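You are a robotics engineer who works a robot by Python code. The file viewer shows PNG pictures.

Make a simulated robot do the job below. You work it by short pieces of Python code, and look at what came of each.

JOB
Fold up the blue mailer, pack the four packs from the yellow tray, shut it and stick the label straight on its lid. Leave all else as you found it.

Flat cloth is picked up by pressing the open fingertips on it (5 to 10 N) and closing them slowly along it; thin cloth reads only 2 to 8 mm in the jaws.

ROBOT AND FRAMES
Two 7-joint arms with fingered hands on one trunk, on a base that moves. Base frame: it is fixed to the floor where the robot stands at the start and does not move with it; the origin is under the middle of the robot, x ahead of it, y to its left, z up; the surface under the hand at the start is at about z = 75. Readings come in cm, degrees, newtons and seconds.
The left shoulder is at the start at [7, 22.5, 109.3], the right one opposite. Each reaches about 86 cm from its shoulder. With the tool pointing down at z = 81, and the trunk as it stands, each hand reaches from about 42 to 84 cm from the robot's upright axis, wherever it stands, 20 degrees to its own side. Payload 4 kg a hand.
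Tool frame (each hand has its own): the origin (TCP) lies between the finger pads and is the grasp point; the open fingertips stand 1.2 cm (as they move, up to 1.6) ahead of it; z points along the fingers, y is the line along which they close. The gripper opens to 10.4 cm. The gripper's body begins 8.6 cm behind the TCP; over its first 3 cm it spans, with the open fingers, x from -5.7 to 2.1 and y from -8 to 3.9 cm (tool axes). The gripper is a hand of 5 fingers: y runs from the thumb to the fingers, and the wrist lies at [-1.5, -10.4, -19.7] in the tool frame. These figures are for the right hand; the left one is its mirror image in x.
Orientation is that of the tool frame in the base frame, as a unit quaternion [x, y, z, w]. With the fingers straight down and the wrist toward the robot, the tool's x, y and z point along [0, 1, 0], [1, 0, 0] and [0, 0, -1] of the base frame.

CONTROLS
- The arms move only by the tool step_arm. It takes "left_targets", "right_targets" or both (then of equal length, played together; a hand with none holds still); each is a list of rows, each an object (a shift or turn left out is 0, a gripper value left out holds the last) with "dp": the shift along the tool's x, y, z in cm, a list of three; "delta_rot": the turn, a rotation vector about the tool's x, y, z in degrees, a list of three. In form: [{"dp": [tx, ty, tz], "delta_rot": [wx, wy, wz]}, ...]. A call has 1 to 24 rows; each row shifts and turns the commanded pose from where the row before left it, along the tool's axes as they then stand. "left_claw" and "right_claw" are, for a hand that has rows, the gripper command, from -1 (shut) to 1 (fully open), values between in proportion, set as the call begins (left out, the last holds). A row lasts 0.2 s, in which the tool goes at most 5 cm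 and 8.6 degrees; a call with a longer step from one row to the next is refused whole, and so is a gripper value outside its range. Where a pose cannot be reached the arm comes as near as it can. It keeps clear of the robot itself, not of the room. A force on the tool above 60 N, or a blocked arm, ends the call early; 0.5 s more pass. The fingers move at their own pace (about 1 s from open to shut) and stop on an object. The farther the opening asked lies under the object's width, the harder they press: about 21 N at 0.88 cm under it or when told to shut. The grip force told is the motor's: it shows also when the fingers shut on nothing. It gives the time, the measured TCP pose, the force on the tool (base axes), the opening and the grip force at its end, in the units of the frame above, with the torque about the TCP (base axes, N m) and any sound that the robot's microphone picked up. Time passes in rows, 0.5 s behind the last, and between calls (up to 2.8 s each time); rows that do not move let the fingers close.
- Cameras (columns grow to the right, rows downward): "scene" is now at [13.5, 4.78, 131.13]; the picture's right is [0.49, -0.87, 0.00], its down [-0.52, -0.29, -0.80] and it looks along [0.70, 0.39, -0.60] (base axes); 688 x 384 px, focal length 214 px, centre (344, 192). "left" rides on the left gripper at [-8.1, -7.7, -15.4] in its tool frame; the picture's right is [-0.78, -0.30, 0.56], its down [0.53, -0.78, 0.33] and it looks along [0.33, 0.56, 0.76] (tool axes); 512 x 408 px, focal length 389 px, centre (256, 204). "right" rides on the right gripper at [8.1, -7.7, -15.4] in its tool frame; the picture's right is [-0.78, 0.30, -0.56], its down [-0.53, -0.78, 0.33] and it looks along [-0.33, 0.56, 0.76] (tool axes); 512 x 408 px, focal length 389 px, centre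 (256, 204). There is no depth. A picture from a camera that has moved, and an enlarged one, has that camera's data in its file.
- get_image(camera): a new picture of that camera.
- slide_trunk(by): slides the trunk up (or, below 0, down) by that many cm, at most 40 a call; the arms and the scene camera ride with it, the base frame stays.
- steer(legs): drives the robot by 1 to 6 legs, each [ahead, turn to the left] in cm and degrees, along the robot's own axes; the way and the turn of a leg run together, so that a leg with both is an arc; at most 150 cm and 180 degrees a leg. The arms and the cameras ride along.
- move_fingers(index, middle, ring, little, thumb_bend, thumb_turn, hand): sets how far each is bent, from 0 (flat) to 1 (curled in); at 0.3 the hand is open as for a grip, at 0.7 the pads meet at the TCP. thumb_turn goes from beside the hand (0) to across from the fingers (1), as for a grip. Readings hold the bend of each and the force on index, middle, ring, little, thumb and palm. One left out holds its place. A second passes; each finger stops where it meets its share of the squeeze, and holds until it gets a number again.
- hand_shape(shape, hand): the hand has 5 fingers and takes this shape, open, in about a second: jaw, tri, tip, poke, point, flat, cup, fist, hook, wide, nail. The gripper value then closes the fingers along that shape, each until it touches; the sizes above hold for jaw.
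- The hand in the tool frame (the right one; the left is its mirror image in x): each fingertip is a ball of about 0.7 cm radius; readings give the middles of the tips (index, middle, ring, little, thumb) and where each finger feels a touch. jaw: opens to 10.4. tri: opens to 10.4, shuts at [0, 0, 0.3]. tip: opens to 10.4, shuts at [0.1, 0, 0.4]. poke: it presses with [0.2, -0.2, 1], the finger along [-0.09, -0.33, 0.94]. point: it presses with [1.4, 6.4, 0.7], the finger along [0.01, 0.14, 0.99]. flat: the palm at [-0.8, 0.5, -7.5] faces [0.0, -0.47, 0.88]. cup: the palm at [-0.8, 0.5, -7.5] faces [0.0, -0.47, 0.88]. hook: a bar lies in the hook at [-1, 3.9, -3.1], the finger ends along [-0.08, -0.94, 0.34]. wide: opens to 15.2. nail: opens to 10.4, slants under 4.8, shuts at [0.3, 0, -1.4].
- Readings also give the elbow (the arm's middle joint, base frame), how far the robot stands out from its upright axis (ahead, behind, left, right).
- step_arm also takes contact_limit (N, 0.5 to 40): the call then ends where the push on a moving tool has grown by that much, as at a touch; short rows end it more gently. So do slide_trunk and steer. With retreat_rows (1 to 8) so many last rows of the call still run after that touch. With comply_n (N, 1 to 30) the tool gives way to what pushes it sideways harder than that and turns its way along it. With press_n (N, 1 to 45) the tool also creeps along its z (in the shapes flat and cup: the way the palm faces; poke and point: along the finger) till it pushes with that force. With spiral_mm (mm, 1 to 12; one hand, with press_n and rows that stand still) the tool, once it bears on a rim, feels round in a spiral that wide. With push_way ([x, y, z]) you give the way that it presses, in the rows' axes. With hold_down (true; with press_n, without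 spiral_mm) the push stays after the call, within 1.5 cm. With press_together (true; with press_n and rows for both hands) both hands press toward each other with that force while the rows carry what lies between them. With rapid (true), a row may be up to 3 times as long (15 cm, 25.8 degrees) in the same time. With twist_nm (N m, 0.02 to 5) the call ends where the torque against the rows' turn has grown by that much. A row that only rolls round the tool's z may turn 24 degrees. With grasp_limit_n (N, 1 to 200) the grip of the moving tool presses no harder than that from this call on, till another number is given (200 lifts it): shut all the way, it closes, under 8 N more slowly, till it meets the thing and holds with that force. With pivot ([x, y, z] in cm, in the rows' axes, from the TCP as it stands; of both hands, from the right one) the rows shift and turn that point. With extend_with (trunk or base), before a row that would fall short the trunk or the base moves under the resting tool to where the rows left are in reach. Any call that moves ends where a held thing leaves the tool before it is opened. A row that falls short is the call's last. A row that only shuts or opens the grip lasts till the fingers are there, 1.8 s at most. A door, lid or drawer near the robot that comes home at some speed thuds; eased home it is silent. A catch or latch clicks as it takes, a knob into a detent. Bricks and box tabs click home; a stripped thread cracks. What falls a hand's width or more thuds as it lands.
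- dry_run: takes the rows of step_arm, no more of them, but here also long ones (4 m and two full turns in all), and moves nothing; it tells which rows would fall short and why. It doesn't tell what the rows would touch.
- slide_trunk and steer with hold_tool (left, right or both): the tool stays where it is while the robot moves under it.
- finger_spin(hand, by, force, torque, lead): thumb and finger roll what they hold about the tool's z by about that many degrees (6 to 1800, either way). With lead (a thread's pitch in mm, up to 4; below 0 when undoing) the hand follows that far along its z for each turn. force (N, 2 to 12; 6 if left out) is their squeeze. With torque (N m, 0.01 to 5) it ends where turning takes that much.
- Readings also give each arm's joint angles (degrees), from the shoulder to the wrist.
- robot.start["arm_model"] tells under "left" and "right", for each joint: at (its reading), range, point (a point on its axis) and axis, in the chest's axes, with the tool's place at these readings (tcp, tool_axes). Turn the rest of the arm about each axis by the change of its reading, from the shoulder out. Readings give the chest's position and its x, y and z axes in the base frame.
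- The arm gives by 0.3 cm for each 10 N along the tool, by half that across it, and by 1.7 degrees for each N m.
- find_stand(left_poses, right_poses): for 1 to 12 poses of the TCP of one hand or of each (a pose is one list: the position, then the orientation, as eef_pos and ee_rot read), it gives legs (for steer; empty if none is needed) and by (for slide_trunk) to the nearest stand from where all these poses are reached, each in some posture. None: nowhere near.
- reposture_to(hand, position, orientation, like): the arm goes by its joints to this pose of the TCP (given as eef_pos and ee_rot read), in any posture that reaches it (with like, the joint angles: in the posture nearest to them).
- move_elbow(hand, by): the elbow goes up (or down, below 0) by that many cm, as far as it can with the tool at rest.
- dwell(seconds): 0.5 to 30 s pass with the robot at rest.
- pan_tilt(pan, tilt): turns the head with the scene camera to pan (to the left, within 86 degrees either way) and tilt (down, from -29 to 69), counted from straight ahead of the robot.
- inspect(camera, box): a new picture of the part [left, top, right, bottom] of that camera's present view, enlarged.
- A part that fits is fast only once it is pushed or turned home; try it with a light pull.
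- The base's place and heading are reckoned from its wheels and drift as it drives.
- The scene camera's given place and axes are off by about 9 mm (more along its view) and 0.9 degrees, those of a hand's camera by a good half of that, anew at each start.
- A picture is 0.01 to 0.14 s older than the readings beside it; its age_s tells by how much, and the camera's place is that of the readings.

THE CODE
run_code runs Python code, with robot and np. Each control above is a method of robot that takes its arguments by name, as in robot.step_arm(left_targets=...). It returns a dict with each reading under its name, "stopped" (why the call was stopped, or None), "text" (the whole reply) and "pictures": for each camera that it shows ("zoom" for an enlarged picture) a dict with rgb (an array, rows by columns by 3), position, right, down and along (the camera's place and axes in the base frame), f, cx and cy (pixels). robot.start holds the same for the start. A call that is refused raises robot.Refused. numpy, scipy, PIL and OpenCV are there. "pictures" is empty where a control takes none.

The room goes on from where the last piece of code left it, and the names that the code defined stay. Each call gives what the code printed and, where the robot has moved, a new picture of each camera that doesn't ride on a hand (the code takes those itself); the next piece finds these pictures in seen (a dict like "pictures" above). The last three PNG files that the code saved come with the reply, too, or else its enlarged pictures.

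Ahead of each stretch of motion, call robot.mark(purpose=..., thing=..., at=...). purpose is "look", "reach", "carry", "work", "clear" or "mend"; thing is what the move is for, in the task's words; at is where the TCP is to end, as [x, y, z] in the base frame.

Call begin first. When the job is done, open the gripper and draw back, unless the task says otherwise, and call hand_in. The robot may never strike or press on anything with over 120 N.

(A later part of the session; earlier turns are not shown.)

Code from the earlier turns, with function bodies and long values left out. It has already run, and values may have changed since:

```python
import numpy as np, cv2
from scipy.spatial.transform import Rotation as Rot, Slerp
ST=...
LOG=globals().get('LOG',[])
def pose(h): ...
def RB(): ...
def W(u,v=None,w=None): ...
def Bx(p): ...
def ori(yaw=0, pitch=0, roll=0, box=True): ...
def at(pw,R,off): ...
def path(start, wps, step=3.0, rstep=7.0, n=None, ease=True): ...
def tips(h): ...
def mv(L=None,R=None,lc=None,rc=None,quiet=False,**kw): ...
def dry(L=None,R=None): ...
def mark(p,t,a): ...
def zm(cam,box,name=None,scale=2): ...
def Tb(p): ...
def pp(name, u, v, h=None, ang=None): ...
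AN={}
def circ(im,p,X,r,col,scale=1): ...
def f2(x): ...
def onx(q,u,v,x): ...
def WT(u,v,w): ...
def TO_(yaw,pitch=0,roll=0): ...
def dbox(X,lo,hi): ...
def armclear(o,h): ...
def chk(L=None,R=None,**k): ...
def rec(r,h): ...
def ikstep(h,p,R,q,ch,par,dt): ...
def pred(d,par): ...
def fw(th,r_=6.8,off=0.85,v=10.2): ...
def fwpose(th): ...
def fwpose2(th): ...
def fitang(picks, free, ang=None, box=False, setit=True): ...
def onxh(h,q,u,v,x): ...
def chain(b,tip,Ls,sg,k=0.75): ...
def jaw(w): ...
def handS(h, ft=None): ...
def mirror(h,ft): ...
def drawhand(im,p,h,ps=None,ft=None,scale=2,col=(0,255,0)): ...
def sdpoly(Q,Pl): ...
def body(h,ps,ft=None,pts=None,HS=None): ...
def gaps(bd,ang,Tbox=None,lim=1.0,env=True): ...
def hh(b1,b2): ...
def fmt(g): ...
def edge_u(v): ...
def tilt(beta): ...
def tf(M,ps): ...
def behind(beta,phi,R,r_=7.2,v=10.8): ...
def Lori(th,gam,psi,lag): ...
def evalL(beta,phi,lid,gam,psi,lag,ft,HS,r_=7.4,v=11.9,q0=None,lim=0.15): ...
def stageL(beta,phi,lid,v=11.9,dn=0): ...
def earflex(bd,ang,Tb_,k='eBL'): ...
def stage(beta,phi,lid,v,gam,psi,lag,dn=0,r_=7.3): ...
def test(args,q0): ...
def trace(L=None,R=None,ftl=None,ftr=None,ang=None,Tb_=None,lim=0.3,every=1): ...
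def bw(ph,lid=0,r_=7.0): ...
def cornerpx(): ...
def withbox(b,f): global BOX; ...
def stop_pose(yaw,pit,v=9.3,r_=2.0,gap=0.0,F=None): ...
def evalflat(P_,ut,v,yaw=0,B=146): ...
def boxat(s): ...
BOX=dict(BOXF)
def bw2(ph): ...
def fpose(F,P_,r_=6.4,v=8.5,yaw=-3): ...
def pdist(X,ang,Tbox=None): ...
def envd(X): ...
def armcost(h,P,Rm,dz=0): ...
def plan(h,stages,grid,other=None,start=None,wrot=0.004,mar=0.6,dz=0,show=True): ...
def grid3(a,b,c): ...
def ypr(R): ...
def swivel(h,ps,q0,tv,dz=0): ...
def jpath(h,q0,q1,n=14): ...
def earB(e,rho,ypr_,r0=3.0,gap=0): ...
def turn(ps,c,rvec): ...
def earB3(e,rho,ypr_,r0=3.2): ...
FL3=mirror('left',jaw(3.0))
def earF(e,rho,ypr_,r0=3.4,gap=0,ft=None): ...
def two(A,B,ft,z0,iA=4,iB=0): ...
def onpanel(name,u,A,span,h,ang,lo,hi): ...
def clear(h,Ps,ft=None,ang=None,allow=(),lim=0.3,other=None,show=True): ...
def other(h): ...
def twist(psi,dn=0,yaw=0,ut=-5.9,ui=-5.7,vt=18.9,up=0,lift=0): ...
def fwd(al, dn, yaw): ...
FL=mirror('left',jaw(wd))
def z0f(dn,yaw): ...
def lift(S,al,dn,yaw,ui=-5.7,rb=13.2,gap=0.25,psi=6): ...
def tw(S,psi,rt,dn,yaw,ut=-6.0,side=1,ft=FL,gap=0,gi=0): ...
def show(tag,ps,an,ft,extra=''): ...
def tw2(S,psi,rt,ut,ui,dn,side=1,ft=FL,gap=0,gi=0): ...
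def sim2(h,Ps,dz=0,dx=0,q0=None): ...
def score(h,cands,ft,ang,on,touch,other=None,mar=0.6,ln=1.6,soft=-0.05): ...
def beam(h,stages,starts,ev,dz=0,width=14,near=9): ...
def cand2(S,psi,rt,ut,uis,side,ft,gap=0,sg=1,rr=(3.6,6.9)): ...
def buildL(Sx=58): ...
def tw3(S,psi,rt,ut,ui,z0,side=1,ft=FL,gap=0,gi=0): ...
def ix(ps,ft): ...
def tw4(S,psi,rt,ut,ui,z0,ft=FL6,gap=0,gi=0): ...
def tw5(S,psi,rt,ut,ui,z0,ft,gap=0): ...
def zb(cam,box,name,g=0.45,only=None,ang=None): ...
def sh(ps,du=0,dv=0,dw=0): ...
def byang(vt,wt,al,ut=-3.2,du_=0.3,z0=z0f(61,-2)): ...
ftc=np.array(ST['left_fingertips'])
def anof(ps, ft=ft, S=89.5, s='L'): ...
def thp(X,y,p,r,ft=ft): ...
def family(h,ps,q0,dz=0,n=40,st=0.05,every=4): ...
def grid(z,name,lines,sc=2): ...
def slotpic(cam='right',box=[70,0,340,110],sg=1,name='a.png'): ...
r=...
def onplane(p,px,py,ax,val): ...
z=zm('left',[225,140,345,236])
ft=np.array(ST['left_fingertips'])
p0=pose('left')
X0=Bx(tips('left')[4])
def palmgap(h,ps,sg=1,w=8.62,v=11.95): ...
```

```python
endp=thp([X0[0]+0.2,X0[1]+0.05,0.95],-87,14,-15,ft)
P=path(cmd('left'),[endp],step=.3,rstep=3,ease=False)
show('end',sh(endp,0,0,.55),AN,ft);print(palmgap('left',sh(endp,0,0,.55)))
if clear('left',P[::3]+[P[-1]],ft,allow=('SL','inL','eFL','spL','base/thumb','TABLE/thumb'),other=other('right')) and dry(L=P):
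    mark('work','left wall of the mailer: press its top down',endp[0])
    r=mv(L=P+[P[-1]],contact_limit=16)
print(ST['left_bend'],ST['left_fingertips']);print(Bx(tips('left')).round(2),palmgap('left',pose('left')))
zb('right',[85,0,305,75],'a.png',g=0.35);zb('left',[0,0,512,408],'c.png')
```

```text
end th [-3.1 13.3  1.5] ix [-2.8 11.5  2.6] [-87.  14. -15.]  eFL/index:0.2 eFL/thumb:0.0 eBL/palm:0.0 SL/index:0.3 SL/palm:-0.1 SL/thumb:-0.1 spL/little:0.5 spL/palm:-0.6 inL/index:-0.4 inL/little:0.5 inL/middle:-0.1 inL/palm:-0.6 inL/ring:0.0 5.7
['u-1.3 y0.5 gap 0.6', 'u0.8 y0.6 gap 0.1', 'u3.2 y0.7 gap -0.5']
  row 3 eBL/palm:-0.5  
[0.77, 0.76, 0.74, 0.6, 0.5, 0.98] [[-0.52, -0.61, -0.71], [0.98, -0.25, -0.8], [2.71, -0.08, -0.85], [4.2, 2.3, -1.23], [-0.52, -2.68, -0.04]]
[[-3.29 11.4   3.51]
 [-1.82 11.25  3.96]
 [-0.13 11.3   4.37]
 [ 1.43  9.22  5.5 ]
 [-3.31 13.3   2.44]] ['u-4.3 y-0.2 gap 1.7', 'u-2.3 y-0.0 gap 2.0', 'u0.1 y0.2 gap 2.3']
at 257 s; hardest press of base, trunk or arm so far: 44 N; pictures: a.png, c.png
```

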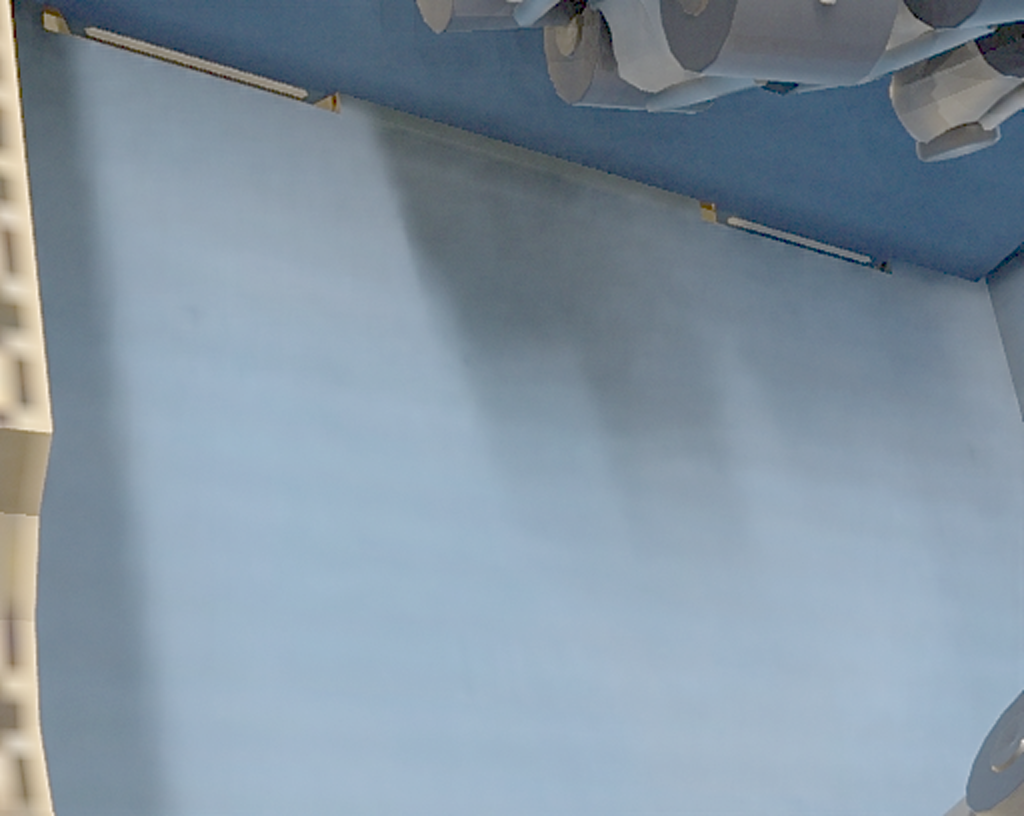

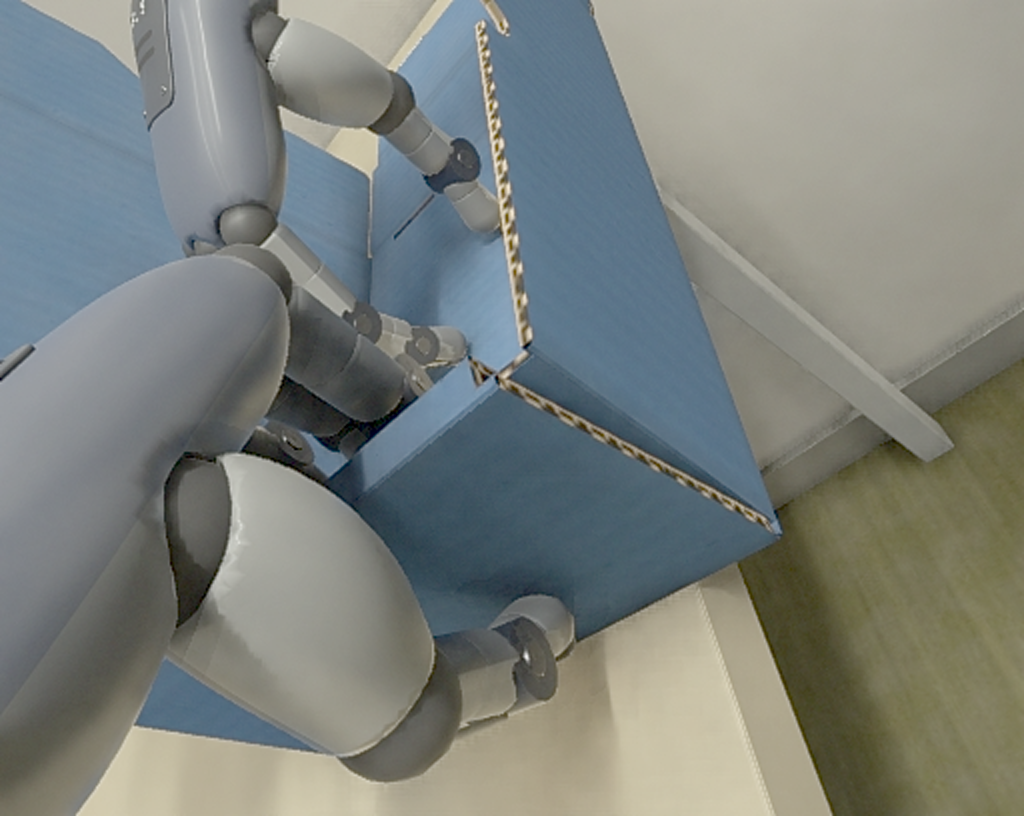

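```python
if dry(L=P):
    mark('work','left wall of the mailer: press its top down',endp[0])
    r=mv(L=P+[P[-1]],contact_limit=16)
print(ST['left_bend'],ST['left_fingertips']);print(Bx(tips('left')).round(2),palmgap('left',pose('left')))
zb('right',[85,0,305,75],'a.png',g=0.35);zb('left',[0,0,512,408],'c.png')
```

```text
dry: every row is in reach
clock: 259.2 | left_touch: [[-0.51, -0.98, -0.87], [0.95, -0.98, -0.95], [2.58, -1.02, -1.26], -, [-0.65, -2.14, 0.0]] | right_still pressing with: 22 | right_touch: [[0.95, 3.17, 1.24], -, -, -, [0.1, -3.15, 1.13]] | left joints allow a turn about the tool's z of: [120.0, -210.0] | heard: click, click | hardest press of base, trunk or arm so far: 44 N | stops so far: 1  
  left box [-2.57 10.55  2.06] F [-1.8 -0.5 18.3] M [0.39, -0.63, -0.17] w 0.74 ff [6.4, 4.3, 5.0, 0.0, 14.6, 6.5] elb [18.27, 48.54, 86.9] q [53.3, 24.8, -53.0, 83.3, 99.9, -75.2, -43.7]
[0.77, 0.77, 0.76, 0.6, 0.5, 0.97] [[-0.52, -0.61, -0.71], [0.94, -0.53, -0.74], [2.66, -0.51, -1.11], [4.2, 2.3, -1.23], [-0.76, -2.71, -0.15]]
[[-2.93 11.32  2.7 ]
 [-1.5  11.23  2.41]
 [ 0.25 11.28  2.35]
 [ 1.91  8.57  2.79]
 [-3.39 13.22  1.72]] ['u-1.5 y0.3 gap 0.7', 'u0.6 y0.4 gap 0.3', 'u3.0 y0.5 gap -0.3']
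at 259 s; hardest press of base, trunk or arm so far: 44 N; pictures: scene, a.png, c.png
```

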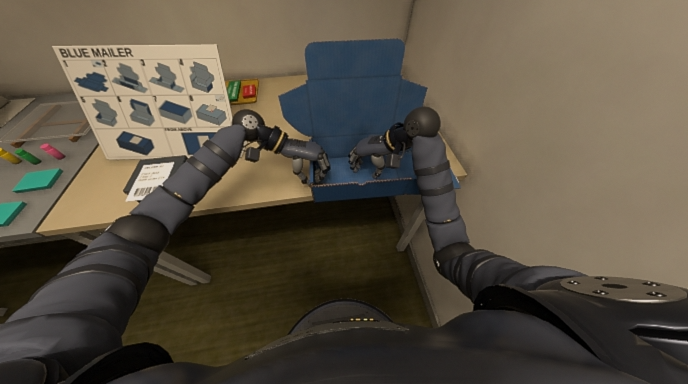

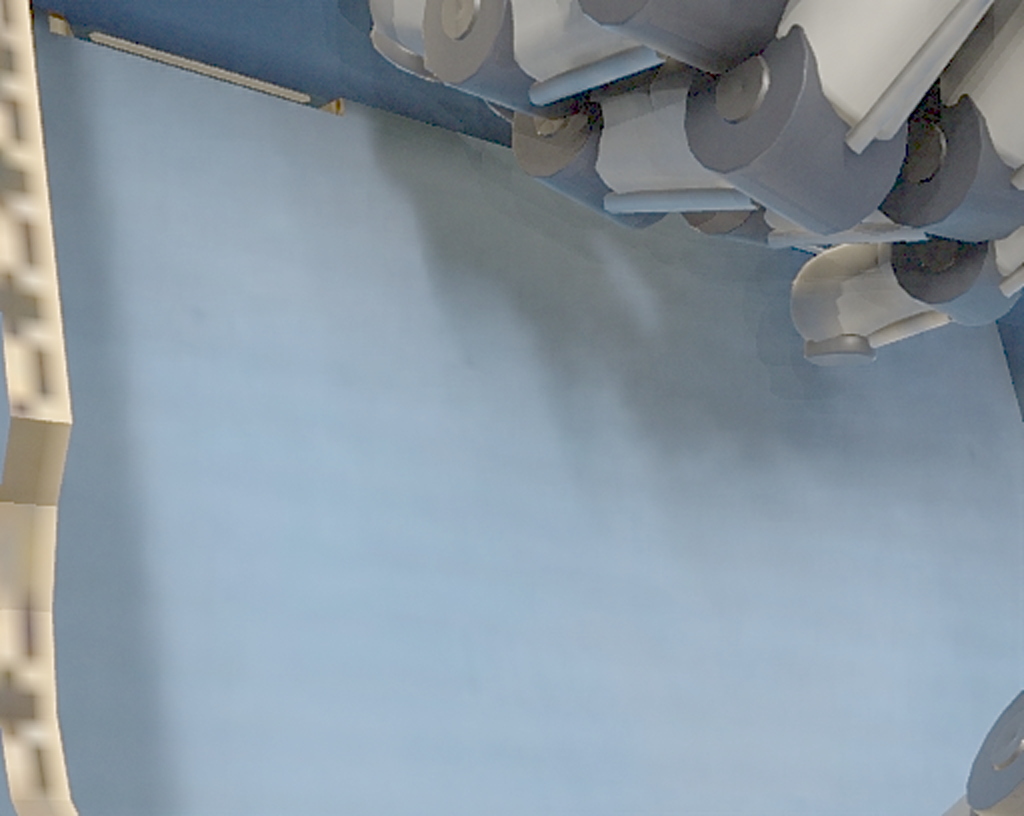

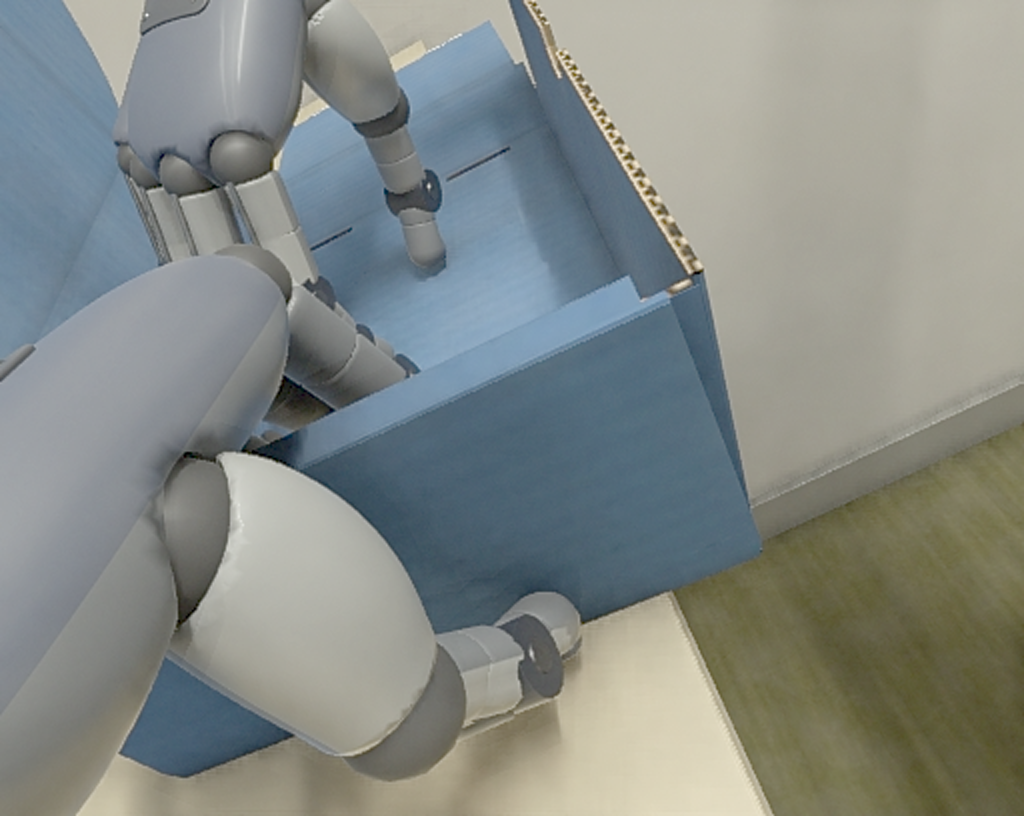

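```python
AN.update(SL=90,spL=85,inL=95,eFL=90,eBL=90)
last=None
for l in LOG:
    if 'clock' in l and 150<l['clock']<246:
        p=Bx(l['left_eef_pos']);R=Rot.from_quat(l['left_ee_rot'])
        print(l['clock'],p.round(1),ypr(R),l['left_gripper_width'],np.round(l['left_joint angles']).astype(int),Bx(l['left_elbow']).round(0),round(l['chest position'][2]))
```

```text
152.3 [ 1.1 13.2  4.6] [-29.  25. -47.] 3.57 [ 20  22 -23  90  92 -52 -22] [-33.  43.   8.] 111
154.3 [ 0.4 13.6  3.8] [-41.  30. -32.] 3.56 [ 20  24 -25  92  89 -52 -33] [-34.  44.   8.] 111
158.8 [ 0.4 13.6  3.8] [-41.  30. -32.] 3.58 [ 20  24 -25  92  89 -53 -33] [-34.  44.   8.] 111
163.2 [-0.1 13.6  3.6] [-40.  31. -32.] 3.62 [ 19  24 -24  93  89 -52 -33] [-34.  44.   8.] 111
170.4 [-0.  13.5  3.4] [-41.  30. -32.] 3.6 [ 19  24 -25  93  89 -52 -34] [-34.  44.   8.] 111
172.2 [-0.1 13.5  3.5] [-41.  30. -32.] 3.43 [ 19  24 -24  93  89 -52 -34] [-34.  44.   8.] 111
179.3 [ 0.2 13.5  3.4] [-40.  31. -32.] 3.68 [ 19  24 -24  93  89 -52 -34] [-34.  44.   8.] 111
181.6 [ 6.4 13.5  5.9] [-30.  22. -53.] 3.56 [ 32  17 -23  71  98 -61 -26] [-27.  41.  10.] 111
189.8 [11.9 18.3  3.7] [-17.  10. -52.] 4.78 [ 37  20 -24  65  88 -55 -10] [-25.  42.  12.] 111
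191.6 [11.9 18.3  3.7] [-17.  10. -52.] 4.78 [ 37  20 -25  65  88 -55 -10] [-26.  42.  12.] 111
193.0 [11.9 18.4  3.6] [-17.  10. -52.] 4.78 [ 37  20 -24  65  88 -55 -10] [-26.  42.  12.] 111
194.2 [11.9 18.5  3.6] [-17.  10. -52.] 4.78 [ 37  20 -24  65  88 -55 -10] [-26.  42.  12.] 111
198.4 [ 5.5 11.1  4.4] [ 12.   2. -59.] 4.78 [ 14  13 -24 100  34 -42  53] [-36.  38.   5.] 111
200.3 [6.  9.7 4.4] [ 13.   2. -61.] 2.78 [ 15  14 -28  99  31 -38  58] [-35.  38.   6.] 111
204.5 [-16.5  16.8   2.3] [ 26.  14. -46.] 5.41 [-37  10 -21 137 -17 -33  62] [-64.  36.   9.] 111
207.9 [-8.7  9.6  3.3] [ 14.   9. -43.] 5.37 [ -6  14 -34 127  -4 -54  64] [-48.  38.   4.] 111
210.2 [-9.3  8.   3.4] [ 10.   6. -45.] 1.82 [ -3  15 -34 126   4 -55  62] [-46.  39.   4.] 111
213.3 [-14.7  20.6   3.5] [ 26.  22. -50.] 4.76 [-37  16 -14 135 -13 -20  65] [-63.  39.  10.] 111
216.0 [-14.5  24.2   2.3] [ 41.  37. -54.] 4.76 [ -37   22  -24  124 -100  -31  144] [-63.  42.  10.] 111
217.7 [-14.6  24.3  -4.8] [ 41.  37. -54.] 4.76 [ -37   22  -24  124 -100  -31  145] [-63.  42.   4.] 104
221.5 [-9.9 17.5  9.2] [ 47.  32. -78.] 4.8 [-25  14 -28 134 -79 -24 132] [-58.  38.  -1.] 104
223.4 [-7.  17.1  8.4] [ 60.  31. -74.] 4.78 [-13  12 -41 128 -82 -50 126] [-52.  36.  -3.] 104
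227.5 [-7.1 13.   8.3] [-38.  49.  40.] 4.85 [  1  16 -52 133 -58 -55  30] [-44.  39.  -3.] 104
229.2 [-9.6 13.4  8.4] [-25.  46.  25.] 4.85 [ -2  13 -52 139 -53 -63  26] [-46.  37.  -3.] 104
230.7 [-9.8 14.4  8.6] [-43.  42.  33.] 5.97 [  3  26 -50 144 -36 -58  21] [-43.  44.  -1.] 104
232.6 [-6.7 15.4  7.7] [-44.  55.  36.] 6.25 [ -4  26 -43 135 -54 -38  42] [-46.  44.  -1.] 104
235.7 [-4.  10.5  9.4] [-74.  39.  32.] 4.98 [ 44  48 -66 130   8 -28  27] [-29.  56.  13.] 104
237.4 [-3.2 10.6  8.8] [-82.  29.  30.] 5.93 [ 67  50 -84 125  31 -23  15] [-25.  56.  20.] 104
239.1 [-3.  10.   8.2] [-83.  21.  27.] 5.93 [ 80  46 -93 122  46 -26   8] [-22.  55.  25.] 104
240.7 [-3.  10.7  8.4] [-83.  21.  27.] 5.98 [ 80  48 -94 122  48 -24   7] [-23.  55.  25.] 104
242.4 [-3.  11.4  9.4] [-83.  36.  30.] 6.0 [ 61  52 -79 124  31 -14  14] [-27.  57.  19.] 104
243.7 [-3.  11.2  9.5] [-83.  36.  30.] 5.93 [ 61  52 -80 123  31 -14  14] [-27.  57.  19.] 104
at 259 s; hardest press of base, trunk or arm so far: 44 N; pictures: none, as the robot has not moved
```

```python
print(FL.round(2),FL3.round(2))
SHIFT=15.0
dvec=(WT(0,1,0)-WT(0,0,0))*SHIFT
BOX1=dict(BOX); BOX2=dict(c=BOX['c']+dvec,yaw=BOX['yaw']); print(Tb(BOX2['c']))
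pL=pose('left'); pL2=(pL[0]+dvec,pL[1])
PL=path(pL,[pL2],step=2)
o=sim2('left',PL);print(o[-1][0].round(0),Tb(o[-1][3][3]).round(0));armclear(o,'left')
bL2=body('left',pL2,pts=o[-1][3]);print(withbox(BOX2,lambda:fmt(gaps(bL2,AN,lim=0.3))))
def rB(e,rho,y,w=4.8,r0=3.3,gap=0):
    return at(W(pp('eBR',8.2+r0,-12.34-rho,-0.78-gap,dict(AN,eBR=e))),ori(*y),jaw(w)[4])
def rF(e,rho,y,w=5.4,r0=3.4,gap=0):
    return at(W(pp('eFR',-8.2-r0,-12.34-rho,-0.75-gap,dict(AN,eFR=e))),ori(*y),jaw(w)[0])
def showR(tag,ps,an,ft,q=None,lim=0.6,oth=None):
    b=body('right',ps,ft,pts=None if q is None else q[3]);T=Bx(ps[0]+ps[1].apply(ft))
    print(tag,'th',T[4].round(1),'ix',T[0].round(1),ypr(ps[1]),'' if q is None else 'q%s el%s e%.1f'%(q[0].round(0).astype(int).tolist(),Tb(q[3][3]).round(0).astype(int).tolist(),q[1]),fmt(gaps(b,an,lim=lim)),hh(b,oth)[2] if oth is not None else '')
def tst():
    seq=[(-5,6,(20,10,52),4.8),(20,6,(16,9,53),4.8),(50,5.8,(10,7,55),4.8),(80,5.4,(2,5,57),4.8),(105,5.1,(-6,3,59),4.8),(130,5,(-10,2,60),4.8),(145,5,(-11,2,61),3.2),(162,5,(-12,2,61),2.3)]
    ps=[rB(e,rho,y,w) for e,rho,y,w in seq];q=ST['right_joint angles'];p=pose('right')
    for (e,rho,y,w),x in zip(seq,ps):
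        o=sim2('right',path(p,[x],step=2,rstep=5,ease=False),q0=q);q=o[-1][0];p=x;showR(str(e),x,dict(AN,eBR=e),jaw(w),o[-1],oth=bL2)
    seq=[(-6,6,(-24,14,46),5.4),(20,6,(-22,13,46),5.4),(50,5.8,(-20,12,45),5.4),(80,5.4,(-17,11,44),5.4),(105,5.1,(-15,10,44),5.4),(130,5,(-12,8,44),5.4),(145,5,(-9,7,45),3.4),(162,5,(-7,6,45),2.3)]
    ps=[rF(e,rho,y,w) for e,rho,y,w in seq]
    for (e,rho,y,w),x in zip(seq,ps):
        o=sim2('right',path(p,[x],step=2,rstep=5,ease=False),q0=q);q=o[-1][0];p=x;showR(str(e),x,dict(AN,eBR=82,eFR=e),jaw(w),o[-1],oth=bL2)
withbox(BOX2,tst)
```

```text
[[-0.6   3.12  0.7 ]
 [ 1.1   3.12  0.73]
 [ 2.8   3.17  0.3 ]
 [ 4.3   3.12 -1.3 ]
 [-0.   -3.12  0.58]] [[-0.6   2.22  0.7 ]
 [ 1.1   2.22  0.73]
 [ 2.8   2.27  0.3 ]
 [ 4.3   2.22 -1.3 ]
 [-0.   -2.22  0.58]]
[-20.01  14.76   0.  ]
[ 49.  41. -46.  84. 110. -84. -56.] [-44.  53.  13.]
    left clear {'wall': 55.7, 'table': 9.8, 'stand': 3.9, 'card': 13.0}
eFL/index:0.3 eFL/thumb:0.0 eBL/palm:0.1 SL/palm:0.0 SL/thumb:-0.2 spL/palm:-0.2 inL/index:-0.1 inL/middle:-0.0 inL/palm:-0.2 inL/ring:-0.1
-5 th [ 10.  -18.2   3.2] ix [ 15.5 -15.7   4.7] [20. 10. 52.] q[38, 1, 18, 73, 55, -88, -11] el[-43, -13, 4] e0.0 eBR/thumb:-0.7 25.8
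20 th [  7.4 -18.3   3.5] ix [ 13.1 -16.2   4.9] [16.  9. 53.] q[32, -1, 19, 84, 53, -89, -5] el[-46, -12, 2] e0.0 eBR/thumb:-0.0 25.1
50 th [  4.8 -16.7   3.8] ix [ 10.7 -15.2   5. ] [10.  7. 55.] q[26, -4, 19, 95, 50, -88, 3] el[-49, -10, 0] e0.0 eBR/thumb:0.0 23.4
80 th [  3.5 -14.1   4. ] ix [  9.7 -13.5   5. ] [ 2.  5. 57.] q[20, -10, 18, 104, 42, -84, 10] el[-51, -7, -1] e0.0 eBR/thumb:0.0 20.8
105 th [  3.5 -11.9   4. ] ix [  9.7 -12.1   4.8] [-6.  3. 59.] q[17, -16, 16, 108, 34, -79, 16] el[-54, -4, -1] e0.0 B/index:0.2 B/middle:0.5 eBR/index:0.2 eBR/middle:0.5 eBR/thumb:0.0 18.6
130 th [ 4.3 -9.8  3.9] ix [ 10.5 -10.5   4.6] [-10.   2.  60.] q[16, -19, 14, 108, 29, -75, 18] el[-54, -2, 0] e0.0 eBR/thumb:0.0 16.6
145 th [ 5.1 -8.7  3.8] ix [ 9.7 -9.2  4.4] [-11.   2.  61.] q[15, -21, 13, 108, 28, -73, 18] el[-55, 0, 0] e0.0 B/index:0.2 B/little:0.4 B/middle:0.3 B/ring:0.3 eBR/index:0.2 eBR/little:0.4 eBR/thumb:0.0 SR/little:0.5 TABLE/little:0.4 15.6
162 th [ 6.3 -7.9  3.7] ix [10.  -8.2  4.3] [-12.   2.  61.] q[15, -22, 13, 107, 26, -70, 19] el[-55, 0, 0] e0.0 base/little:0.6 B/index:0.3 B/little:0.2 B/middle:0.6 B/ring:0.6 eFR/forearm:0.2 eBR/index:0.3 eBR/little:0.2 eBR/thumb:0.0 SR/little:0.6 dR/palm:0.6 TABLE/little:0.3 15.0
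-6 th [-16.3 -16.    1.2] ix [-10.1 -18.2   3.2] [-24.  14.  46.] q[-36, -22, 2, 144, 22, -55, 9] el[-81, 1, 3] e4.9 eFR/index:0.0 eFR/middle:0.1 26.7
20 th [-13.7 -16.3   1.7] ix [ -7.4 -18.3   3.6] [-22.  13.  46.] q[-26, -21, 5, 144, 21, -62, 12] el[-76, 0, 1] e2.4 eFR/index:0.1 25.9
50 th [-11.2 -14.9   2.2] ix [ -4.8 -16.7   4. ] [-20.  12.  45.] q[-18, -22, 4, 144, 16, -68, 13] el[-72, 0, -1] e0.0 eFR/index:0.1 23.8
80 th [-10.1 -12.6   2.5] ix [ -3.6 -14.1   4.2] [-17.  11.  44.] q[-14, -23, 1, 141, 12, -71, 14] el[-70, 1, -1] e0.0 eFR/index:0.1 21.1
105 th [-10.2 -10.6   2.7] ix [ -3.6 -11.8   4.2] [-15.  10.  44.] q[-14, -23, -3, 140, 9, -72, 16] el[-70, 1, -1] e0.0 eFR/index:0.1 18.8
130 th [-11.   -8.9   2.8] ix [-4.4 -9.8  4.1] [-12.   8.  44.] q[-13, -23, -5, 140, 9, -75, 16] el[-70, 1, -1] e0.0 eFR/index:0.1 17.0
145 th [-10.   -8.5   3. ] ix [-5.2 -8.7  3.9] [-9.  7. 45.] q[-11, -22, -4, 138, 12, -78, 16] el[-68, 1, -1] e0.0 F/thumb:0.5 eFR/index:0.1 eFR/middle:0.6 16.1
162 th [-10.1  -7.9   3. ] ix [-6.4 -7.8  3.8] [-7.  6. 45.] q[-11, -22, -5, 138, 13, -79, 16] el[-68, 1, -1] e0.0 eFR/index:0.1 eFR/middle:0.3 eFR/ring:0.6 15.7
at 259 s; hardest press of base, trunk or arm so far: 44 N; pictures: none, as the robot has not moved
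```

```python
ftR=mirror('left',ftc); print(ftR.round(2), np.linalg.norm(ftR[0]-ftR[4]))
ANe=dict(AN,eBR=82,eFR=82)
def wing(S,psi,base=None):
    an=dict(base or ANe);sp=min(psi*0.62,90);an.update(SR=S,spR=sp,inR=psi-sp)
    e=float(np.clip(S,82,90));an.update(eBR=e,eFR=e);return an
def wpose(S,psi,r,u,y,ft=ftR,gap=0):
    an=wing(S,psi);return at(W(pp('inR',u,-21.42-r,-0.72-gap,an)),ori(*y),ft[0]),an
WS=[(0,0,4.6,-6.5,(20,72,0),0.8),(10,6,5.2,-6.5,(20,72,0),0),(25,16,5.6,-6.4,(24,72,0),0),(45,28,5.8,-6.0,(32,70,0),0),(65,34,5.8,-5.0,(45,66,-3),0),(85,36,5.8,-4.0,(56,60,-8),0),(90,50,5.6,-3.4,(68,52,-14),0),(89.5,65,5.3,-3.0,(78,44,-20),0),(89.5,80,4.9,-2.9,(83,38,-24),0),(89.5,98,4.7,-2.9,(83,36,-24),0),(89.5,114,4.7,-2.9,(83,36,-24),0)]
def tst():
    for S,psi,r_,u,y,g in WS:
        ps,an=wpose(S,psi,r_,u,y,gap=g);showR('%d/%d'%(S,psi),ps,an,ftR,oth=bL2);print('      wrist T',Tb(ps[0]+ps[1].apply([-1.5,-10.4,-19.7])).round(0))
withbox(BOX2,tst)
```

```text
[[ 0.61  3.84  0.48]
 [-1.14  3.9   0.32]
 [-2.69  3.96  0.06]
 [-4.36  4.18 -1.18]
 [ 0.02 -3.53  0.24]] 7.397472541348159
0/0 th [ -8.7 -27.4  -8.5] ix [ -6.5 -26.   -1.5] [20. 72.  0.]  inR/index:-0.3 inR/middle:-0.6 inR/ring:-0.5 34.0
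      wrist T [-50. -20.  -9.]
10/6 th [ -8.7 -27.9  -4.6] ix [ -6.5 -26.5   2.3] [20. 72.  0.]  inR/index:-0.7 inR/middle:-0.8 inR/ring:0.3 33.9
      wrist T [-50. -20.  -5.]
25/16 th [ -8.4 -26.8   0.1] ix [ -6.4 -25.3   7. ] [24. 72. -0.]  inR/index:-0.4 inR/middle:0.1 32.6
      wrist T [-49. -21.  -0.]
45/28 th [ -8.  -23.1   4.9] ix [ -6.  -21.1  11.8] [32. 70. -0.]  inR/index:0.0 29.0
      wrist T [-47. -20.   5.]
65/34 th [ -6.9 -18.7   7.4] ix [ -5. -16.  14.] [45. 66. -3.]  inR/index:0.0 24.5
      wrist T [-43. -18.   9.]
85/36 th [ -5.8 -14.4   8.1] ix [ -4.  -10.8  14.3] [56. 60. -8.]  SR/thumb:0.3 spR/thumb:0.3 inR/index:0.0 19.5
      wrist T [-40. -15.  12.]
90/50 th [ -4.7 -13.1   7.5] ix [-3.4 -8.5 13.1] [ 68.  52. -14.]  eFR/thumb:-0.0 SR/thumb:-0.2 spR/thumb:0.2 inR/index:0.0 16.8
      wrist T [-37. -15.  14.]
89/65 th [ -3.7 -13.4   7. ] ix [-3.  -7.8 11.8] [ 78.  44. -20.]  eFR/thumb:0.1 SR/thumb:-0.1 inR/index:0.0 15.8
      wrist T [-34. -15.  16.]
89/80 th [ -3.2 -13.6   6.2] ix [-2.9 -7.5 10.4] [ 83.  38. -24.]  eFR/thumb:0.4 SR/thumb:0.2 inR/index:0.0 15.1
      wrist T [-33. -14.  17.]
89/98 th [ -3.2 -13.6   4.9] ix [-2.9 -7.3  8.8] [ 83.  36. -24.]  eFR/thumb:0.3 SR/thumb:0.1 inR/index:0.0 14.6
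      wrist T [-33. -14.  16.]
89/114 th [ -3.2 -13.7   3.4] ix [-2.9 -7.4  7.4] [ 83.  36. -24.]  eFR/thumb:0.4 SR/thumb:0.2 inR/index:0.0 inR/middle:0.5 14.4
      wrist T [-33. -14.  15.]
at 259 s; hardest press of base, trunk or arm so far: 44 N; pictures: none, as the robot has not moved
```

```python
SB=[(-5,6,(20,10,52),4.8),(20,6,(16,9,53),4.8),(50,5.8,(10,7,55),4.8),(80,5.4,(0,5,56),4.8),(105,5.1,(-8,3,57),4.8),(130,5,(-11,2,58),4.8),(145,5,(-12,2,58),3.2),(162,5,(-12,2,58),2.3)]
SF=[(-6,6,(-24,14,46),5.4),(20,6,(-22,13,46),5.4),(50,5.8,(-20,12,45),5.4),(80,5.4,(-17,11,44),5.4),(105,5.1,(-15,10,44),5.4),(130,5,(-12,8,44),5.4),(145,5,(-9,7,45),3.4),(162,5,(-7,6,45),2.3)]
def build():
    K=[]
    K+=[('B%d'%e,rB(e,rho,y,w,gap=1.0 if e<0 else 0)) for e,rho,y,w in SB]
    K+=[('Bback%d'%e,rB(e,rho,y,w)) for e,rho,y,w in SB[3:6][::-1]]
    K+=[('out',at(W(-2,-22.5,3.6),ori(-10,12,50),jaw(5.4)[0])),('out2',at(W(-10,-22.5,3.4),ori(-22,14,47),jaw(5.4)[0]))]
    K+=[('F%d'%e,rF(e,rho,y,w)) for e,rho,y,w in SF]
    K+=[('Fback%d'%e,rF(e,rho,y,w)) for e,rho,y,w in SF[3:6][::-1]]
    K+=[('to1',at(W(-6,-19,4.5),ori(-10,30,38),ftR[0])),('to2',at(W(-10.5,-24,2.5),ori(8,55,15),ftR[0]))]
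    K+=[('W%d/%d'%(S,psi),wpose(S,psi,r_,u,y,gap=g)[0]) for S,psi,r_,u,y,g in WS]
    K+=[('lev',at(W(-3.2,-13.5,2.7),ori(85,16,-10),jaw(4.5)[4])),('press',at(W(-3.2,-13.3,1.6),ori(87,14,15),jaw(4.0)[4]))]
    return K
K=withbox(BOX2,build)
def runK(K,q,dz=0,dx=0,every=1,p=None):
    p=p or K[0][1];out=[]
    for n,x in K:
        o=sim2('right',path(p,[x],step=2,rstep=5,ease=False),q0=q,dz=dz,dx=dx);q=o[-1][0];p=x;out.append((n,q,Tb(o[-1][3][3]),max(k[1] for k in o),o))
    return out
for dz in (7,12):
  for ev in (-20,):
    q,pts=swivel('right',K[0][1],[38,10,-8,73,70,-70,-11],ev,dz)
    print('dz',dz,ev)
    for n,q,e,er,_ in runK(K,q,dz): print('  ',n,q.round(0).astype(int).tolist(),e.round(0).astype(int).tolist(),'%.1f'%er if er>0.2 else '')
```

```text
dz 7 -20
   B-5 [36, 14, -4, 61, 77, -69, -16] [-45, -20, 11] 
   B20 [26, 16, -2, 76, 75, -67, -7] [-49, -21, 9] 
   B50 [19, 15, -2, 87, 69, -63, 4] [-53, -20, 7] 
   B80 [12, 11, -3, 98, 56, -58, 18] [-56, -18, 5] 
   B105 [9, 5, -3, 102, 43, -55, 28] [-58, -15, 4] 
   B130 [9, 2, -4, 102, 37, -53, 32] [-58, -13, 4] 
   B145 [9, 0, -5, 102, 34, -52, 33] [-58, -12, 4] 
   B162 [10, -2, -5, 100, 33, -52, 33] [-57, -11, 4] 
   Bback130 [9, 2, -4, 102, 37, -53, 32] [-58, -13, 4] 
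   Bback105 [9, 6, -3, 102, 43, -55, 28] [-58, -15, 4] 
   Bback80 [12, 12, -3, 98, 56, -57, 19] [-56, -18, 5] 
   out [-18, 14, 8, 123, 54, -47, 16] [-73, -20, 5] 
   out2 [-38, 0, 8, 137, 37, -38, 16] [-84, -12, 9] 
   F-6 [-39, -11, 0, 138, 24, -37, 14] [-84, -5, 10] 
   F20 [-32, -10, 2, 136, 25, -44, 16] [-80, -6, 8] 
   F50 [-25, -12, 1, 134, 21, -50, 17] [-76, -5, 6] 
   F80 [-21, -13, -1, 132, 17, -54, 17] [-74, -4, 5] 
   F105 [-20, -15, -4, 131, 15, -56, 17] [-74, -3, 6] 
   F130 [-19, -15, -5, 131, 15, -59, 17] [-73, -3, 6] 
   F145 [-17, -14, -5, 130, 18, -62, 17] [-72, -4, 5] 
   F162 [-17, -13, -6, 130, 19, -63, 17] [-72, -4, 5] 
   Fback130 [-19, -15, -5, 131, 15, -59, 17] [-73, -3, 6] 
   Fback105 [-20, -15, -4, 131, 15, -56, 17] [-74, -3, 6] 
   Fback80 [-21, -13, -1, 132, 17, -54, 17] [-74, -4, 5] 
   to1 [-31, 7, -1, 130, 35, -27, 3] [-80, -16, 7] 
   to2 [-40, 32, -10, 118, 33, 22, -6] [-81, -29, 13] 
   W0/0 [-22, 30, -20, 90, 24, 50, -2] [-74, -28, 9] 
   W10/6 [-26, 33, -17, 99, 26, 45, -4] [-76, -29, 10] 
   W25/16 [-28, 37, -15, 108, 28, 38, -3] [-76, -31, 12] 
   W45/28 [-24, 42, -16, 118, 29, 28, 0] [-74, -33, 13] 
   W65/34 [-12, 48, -24, 121, 28, 19, 6] [-68, -36, 14] 
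   W85/36 [2, 49, -35, 121, 27, 8, 9] [-63, -36, 14] 
   W90/50 [21, 55, -52, 119, 26, 5, 14] [-57, -38, 18] 
   W89/65 [42, 59, -72, 117, 25, 4, 18] [-52, -39, 23] 
   W89/80 [52, 59, -83, 117, 23, 2, 19] [-50, -39, 25] 
   W89/98 [52, 58, -84, 116, 22, 1, 18] [-50, -39, 25] 
   W89/114 [50, 57, -83, 114, 21, 2, 17] [-50, -39, 24] 
   lev [101, 39, -137, 109, 34, 6, 36] [-39, -32, 40] 
   press [102, 24, -147, 85, 19, 41, 74] [-35, -24, 41] 0.3
dz 12 -20
   B-5 [36, 14, -7, 51, 83, -65, -26] [-44, -20, 17] 
   B20 [26, 17, -6, 68, 80, -62, -15] [-49, -21, 14] 
   B50 [18, 16, -6, 80, 75, -57, -4] [-53, -21, 12] 
   B80 [10, 13, -6, 91, 62, -49, 12] [-57, -19, 10] 
   B105 [7, 8, -6, 95, 48, -46, 23] [-59, -16, 9] 
   B130 [7, 4, -6, 94, 42, -45, 27] [-59, -14, 9] 
   B145 [7, 2, -7, 95, 39, -44, 28] [-59, -13, 9] 
   B162 [8, 1, -7, 92, 38, -43, 28] [-58, -12, 9] 
   Bback130 [7, 4, -6, 94, 42, -45, 27] [-59, -14, 9] 
   Bback105 [7, 8, -6, 95, 48, -46, 23] [-59, -16, 9] 
   Bback80 [11, 14, -7, 91, 62, -49, 12] [-57, -20, 10] 
   out [-20, 18, 3, 115, 59, -37, 10] [-73, -22, 11] 
   out2 [-39, 3, 5, 128, 41, -28, 11] [-84, -13, 14] 
   F-6 [-39, -8, 0, 129, 30, -28, 9] [-84, -7, 15] 
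   F20 [-33, -8, 2, 127, 30, -35, 11] [-81, -7, 13] 
   F50 [-27, -10, 2, 125, 26, -41, 12] [-77, -6, 11] 
   F80 [-23, -12, 0, 124, 22, -45, 12] [-75, -5, 11] 
   F105 [-22, -13, -2, 123, 20, -47, 12] [-75, -4, 11] 
   F130 [-22, -14, -4, 123, 20, -50, 13] [-75, -4, 11] 
   F145 [-19, -12, -4, 122, 23, -52, 13] [-74, -5, 10] 
   F162 [-19, -11, -5, 122, 24, -54, 12] [-73, -5, 10] 
   Fback130 [-22, -14, -4, 123, 20, -50, 13] [-75, -4, 11] 
   Fback105 [-22, -13, -2, 123, 20, -47, 13] [-75, -4, 11] 
   Fback80 [-23, -12, 0, 124, 22, -45, 13] [-75, -5, 11] 
   to1 [-31, 11, -4, 121, 40, -16, -1] [-80, -18, 12] 
   to2 [-35, 33, -17, 107, 33, 30, -6] [-79, -29, 17] 
   W0/0 [-16, 28, -25, 76, 23, 59, -1] [-72, -26, 12] 
   W10/6 [-21, 31, -22, 86, 25, 53, -3] [-73, -28, 14] 
   W25/16 [-23, 36, -21, 97, 27, 46, -2] [-74, -30, 15] 
   W45/28 [-21, 41, -22, 108, 27, 36, 0] [-72, -33, 17] 
   W65/34 [-11, 46, -30, 112, 25, 26, 6] [-68, -35, 18] 
   W85/36 [1, 47, -39, 113, 22, 15, 10] [-63, -35, 18] 
   W90/50 [17, 52, -54, 112, 19, 11, 16] [-57, -37, 21] 
   W89/65 [34, 55, -70, 111, 16, 9, 21] [-53, -38, 25] 
   W89/80 [43, 55, -79, 110, 13, 6, 22] [-51, -38, 27] 
   W89/98 [43, 54, -80, 109, 12, 5, 22] [-51, -38, 26] 
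   W89/114 [41, 53, -79, 107, 11, 6, 21] [-51, -37, 26] 
   lev [90, 40, -130, 103, 21, 5, 43] [-39, -32, 40] 
   press [95, 22, -147, 80, 21, 41, 69] [-34, -23, 42]
at 259 s; hardest press of base, trunk or arm so far: 44 N; pictures: none, as the robot has not moved
```

```python
iW=[i for i,k in enumerate(K) if k[0]=='W0/0'][0]
for dz in (7,0):
  for ev in (-12,-17):
    q,pts=swivel('right',K[iW][1],[-22,30,-20,90,24,50,-2],ev,dz)
    print('dz',dz,ev)
    for n,q,e,er,_ in runK(K[iW:],q,dz): print('  ',n,q.round(0).astype(int).tolist(),e.round(0).astype(int).tolist(),'%.1f'%er if er>0.2 else '')
```

```text
dz 7 -12
   W0/0 [-24, 0, 14, 90, -35, 53, 39] [-76, -12, 5] 
   W10/6 [-27, 1, 14, 99, -35, 48, 43] [-78, -13, 6] 
   W25/16 [-29, 6, 11, 108, -37, 41, 50] [-79, -15, 6] 
   W45/28 [-28, 15, 4, 118, -41, 31, 60] [-78, -20, 7] 
   W65/34 [-20, 28, -7, 121, -45, 22, 71] [-73, -27, 8] 
   W85/36 [-6, 40, -23, 121, -50, 11, 81] [-66, -32, 10] 
   W90/50 [13, 51, -42, 119, -53, 7, 90] [-59, -37, 15] 
   W89/65 [31, 56, -59, 117, -56, 7, 96] [-54, -38, 20] 
   W89/80 [45, 58, -74, 117, -61, 4, 100] [-51, -39, 23] 
   W89/98 [49, 57, -80, 116, -62, 2, 102] [-50, -39, 24] 
   W89/114 [43, 56, -74, 114, -63, 4, 99] [-51, -38, 22] 
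   lev [92, 45, -123, 109, -57, 8, 121] [-41, -34, 36] 
   press [79, 38, -106, 85, -37, 45, 112] [-39, -31, 31] 
dz 7 -17
   W0/0 [-25, 9, 4, 90, -17, 49, 27] [-77, -17, 6] 
   W10/6 [-28, 11, 5, 99, -17, 43, 30] [-78, -18, 7] 
   W25/16 [-30, 16, 3, 108, -18, 36, 35] [-79, -21, 8] 
   W45/28 [-28, 25, -2, 118, -19, 26, 42] [-77, -25, 9] 
   W65/34 [-18, 36, -13, 121, -20, 17, 49] [-71, -31, 10] 
   W85/36 [-3, 44, -28, 121, -22, 8, 55] [-64, -34, 12] 
   W90/50 [17, 53, -47, 119, -22, 4, 60] [-58, -37, 17] 
   W89/65 [36, 58, -66, 117, -23, 4, 64] [-53, -39, 21] 
   W89/80 [49, 58, -79, 117, -25, 2, 66] [-51, -39, 24] 
   W89/98 [51, 58, -83, 116, -25, 1, 65] [-50, -39, 24] 
   W89/114 [47, 57, -80, 114, -26, 2, 64] [-50, -39, 23] 
   lev [97, 42, -131, 109, -14, 5, 82] [-40, -33, 38] 
   press [95, 32, -131, 85, -6, 40, 91] [-36, -28, 37] 
dz 0 -12
   W0/0 [-28, 0, 14, 106, -39, 44, 48] [-79, -12, -1] 
   W10/6 [-30, 3, 14, 114, -40, 38, 53] [-80, -14, 0] 
   W25/16 [-31, 9, 11, 122, -42, 31, 61] [-80, -17, 0] 
   W45/28 [-28, 23, 4, 130, -45, 19, 72] [-77, -25, 1] 
   W65/34 [-16, 41, -9, 131, -46, 8, 82] [-70, -33, 4] 
   W85/36 [8, 54, -34, 131, -43, -4, 88] [-61, -38, 10] 
   W90/50 [34, 61, -58, 127, -36, -4, 87] [-55, -40, 16] 
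   W89/65 [58, 63, -80, 124, -32, -1, 86] [-51, -41, 21] 
   W89/80 [73, 62, -95, 123, -31, -2, 84] [-49, -40, 24] 
   W89/98 [75, 61, -99, 123, -31, -3, 84] [-48, -40, 24] 
   W89/114 [70, 61, -96, 122, -33, -3, 83] [-48, -40, 23] 
   lev [111, 42, -135, 114, -18, 8, 95] [-41, -33, 37] 
   press [103, 34, -130, 91, -9, 42, 100] [-37, -30, 35] 
dz 0 -17
   W0/0 [-30, 9, 7, 106, -23, 39, 36] [-79, -17, 0] 
   W10/6 [-32, 11, 7, 114, -23, 33, 39] [-80, -18, 1] 
   W25/16 [-32, 18, 6, 122, -23, 26, 44] [-80, -22, 2] 
   W45/28 [-28, 30, 0, 130, -23, 15, 52] [-77, -28, 3] 
   W65/34 [-15, 44, -12, 131, -21, 6, 59] [-69, -34, 5] 
   W85/36 [6, 53, -32, 131, -19, -3, 63] [-61, -38, 9] 
   W90/50 [31, 60, -55, 127, -14, -3, 64] [-55, -40, 15] 
   W89/65 [57, 63, -79, 124, -10, -1, 63] [-51, -41, 20] 
   W89/80 [71, 62, -93, 123, -9, -2, 62] [-49, -40, 24] 
   W89/98 [72, 61, -96, 123, -10, -3, 61] [-48, -40, 24] 
   W89/114 [68, 61, -94, 122, -11, -2, 61] [-49, -40, 22] 
   lev [113, 40, -138, 114, 4, 7, 74] [-41, -32, 38] 
   press [110, 28, -143, 91, 10, 42, 86] [-37, -27, 38]
at 259 s; hardest press of base, trunk or arm so far: 44 N; pictures: none, as the robot has not moved
```

```python
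def fing(b,t):
    y=np.interp(b,[0.3,0.45,0.62,0.7],[5.9,3.87,1.75,0.7]);z=np.interp(b,[0.3,0.45,0.62,0.77],[0.3,0.45,0.45,-0.7]);yt=np.interp(t,[0.3,0.525,0.7],[-6,-3.53,-0.8])
    return np.array([[0.6,y,z],[-1.14,y+.04,z-.1],[-2.7,y+.1,z-.4],[-4.35,y+.3,z-1.7],[0,yt,0.24]])
ftW=fing(0.40,0.45);print(ftW,np.linalg.norm(ftW[0]-ftW[4]))
def build2(WS,ft=ftW):
    return [('W%d/%d'%(S,psi),)+wpose(S,psi,r_,u,y,ft=ft,gap=g) for S,psi,r_,u,y,g in WS]
def tst(WS,ev,dz,ft=ftW,q0=[-22,30,-20,90,24,50,-2]):
    Kw=build2(WS,ft);q,pts=swivel('right',Kw[0][1],q0,ev,dz)
    for (n,ps,an),(_,q_,e,er,o) in zip(Kw,runK([k[:2] for k in Kw],q,dz)): showR(n,ps,an,ft,o[-1],lim=0.5)
WS=[(0,0,4.6,-6.5,(12,72,0),0.9),(10,6,5.2,-6.5,(12,70,0),0.3),(25,16,5.6,-6.4,(13,64,0),0),(45,28,5.8,-5.6,(15,54,-2),0),(65,34,5.8,-4.0,(20,45,-6),0),(85,36,5.8,-2.5,(28,38,-12),0),(90,50,5.6,-1.5,(38,34,-16),0),(89.5,65,5.3,-1,(45,32,-18),0),(89.5,80,4.9,-1,(48,30,-18),0),(89.5,98,4.7,-1,(50,30,-18),0),(89.5,114,4.7,-1,(50,30,-18),0)]
withbox(BOX2,lambda:tst(WS,-14,7))
```

```text
[[ 0.6   4.55  0.4 ]
 [-1.14  4.59  0.3 ]
 [-2.7   4.65  0.  ]
 [-4.35  4.85 -1.3 ]
 [ 0.   -4.35  0.24]] 8.921636621158699
W0/0 th [ -9.2 -27.2 -10. ] ix [ -6.5 -26.   -1.6] [12. 72. -0.] q[-27, 4, 4, 90, -12, 47, 18] el[-78, -14, 6] e0.0 inR/index:0.0 inR/middle:-0.7 inR/ring:-0.5 
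W10/6 th [ -9.5 -27.8  -6.3] ix [ -6.5 -26.6   2. ] [12. 70. -0.] q[-31, 6, 4, 101, -13, 38, 20] el[-80, -15, 7] e0.0 inR/index:-0.4 inR/middle:-0.8 inR/ring:0.5 
W25/16 th [-10.2 -26.8  -0.9] ix [ -6.4 -25.3   7. ] [13. 64. -0.] q[-35, 10, 2, 117, -14, 20, 24] el[-82, -17, 9] e0.0 inR/index:-0.5 inR/middle:-0.0 
W45/28 th [-10.6 -23.1   4.7] ix [ -5.6 -21.1  11.8] [15. 54. -2.] q[-34, 15, -6, 135, -16, -9, 24] el[-81, -20, 9] e0.0 inR/index:-0.2 
W65/34 th [ -9.9 -18.7   7.9] ix [ -4. -16.  14.] [20. 45. -6.] q[-21, 18, -18, 142, -15, -37, 18] el[-74, -21, 6] e0.0 inR/index:0.0 
W85/36 th [ -8.6 -14.6   9. ] ix [ -2.5 -10.8  14.3] [ 28.  38. -12.] q[-8, 15, -28, 140, -13, -54, 11] el[-67, -19, 4] e0.0 inR/index:0.0 
W90/50 th [ -7.1 -13.5   8.4] ix [-1.5 -8.5 13.1] [ 38.  34. -16.] q[0, 19, -30, 137, -4, -57, 6] el[-63, -22, 5] e0.0 eFR/thumb:0.4 SR/thumb:0.2 spR/thumb:0.2 inR/index:0.0 
W89/65 th [ -6.1 -13.6   7.4] ix [-1.  -7.8 11.8] [ 45.  32. -18.] q[4, 24, -31, 134, 5, -54, 4] el[-61, -24, 6] e0.0 eFR/thumb:0.4 SR/thumb:0.2 inR/index:0.0 
W89/80 th [ -5.9 -13.7   6.3] ix [-1.  -7.5 10.4] [ 48.  30. -18.] q[5, 26, -32, 132, 9, -53, 2] el[-60, -26, 7] e0.0 eFR/thumb:0.5 SR/thumb:0.3 inR/index:0.0 
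W89/98 th [ -5.7 -13.7   4.7] ix [-1.  -7.3  8.8] [ 50.  30. -18.] q[5, 28, -32, 129, 11, -48, 1] el[-61, -27, 7] e0.0 eFR/thumb:0.5 SR/thumb:0.3 inR/index:0.0 inR/middle:0.4 WALL/forearm:2.9 
W89/114 th [ -5.7 -13.8   3.2] ix [-1.  -7.4  7.4] [ 50.  30. -18.] q[4, 28, -32, 128, 11, -45, 1] el[-61, -27, 7] e0.0 SR/thenar:0.5 SR/thumb:0.4 inR/index:0.0 inR/middle:0.1 inR/ring:0.2 WALL/forearm:2.8
at 259 s; hardest press of base, trunk or arm so far: 44 N; pictures: none, as the robot has not moved
```

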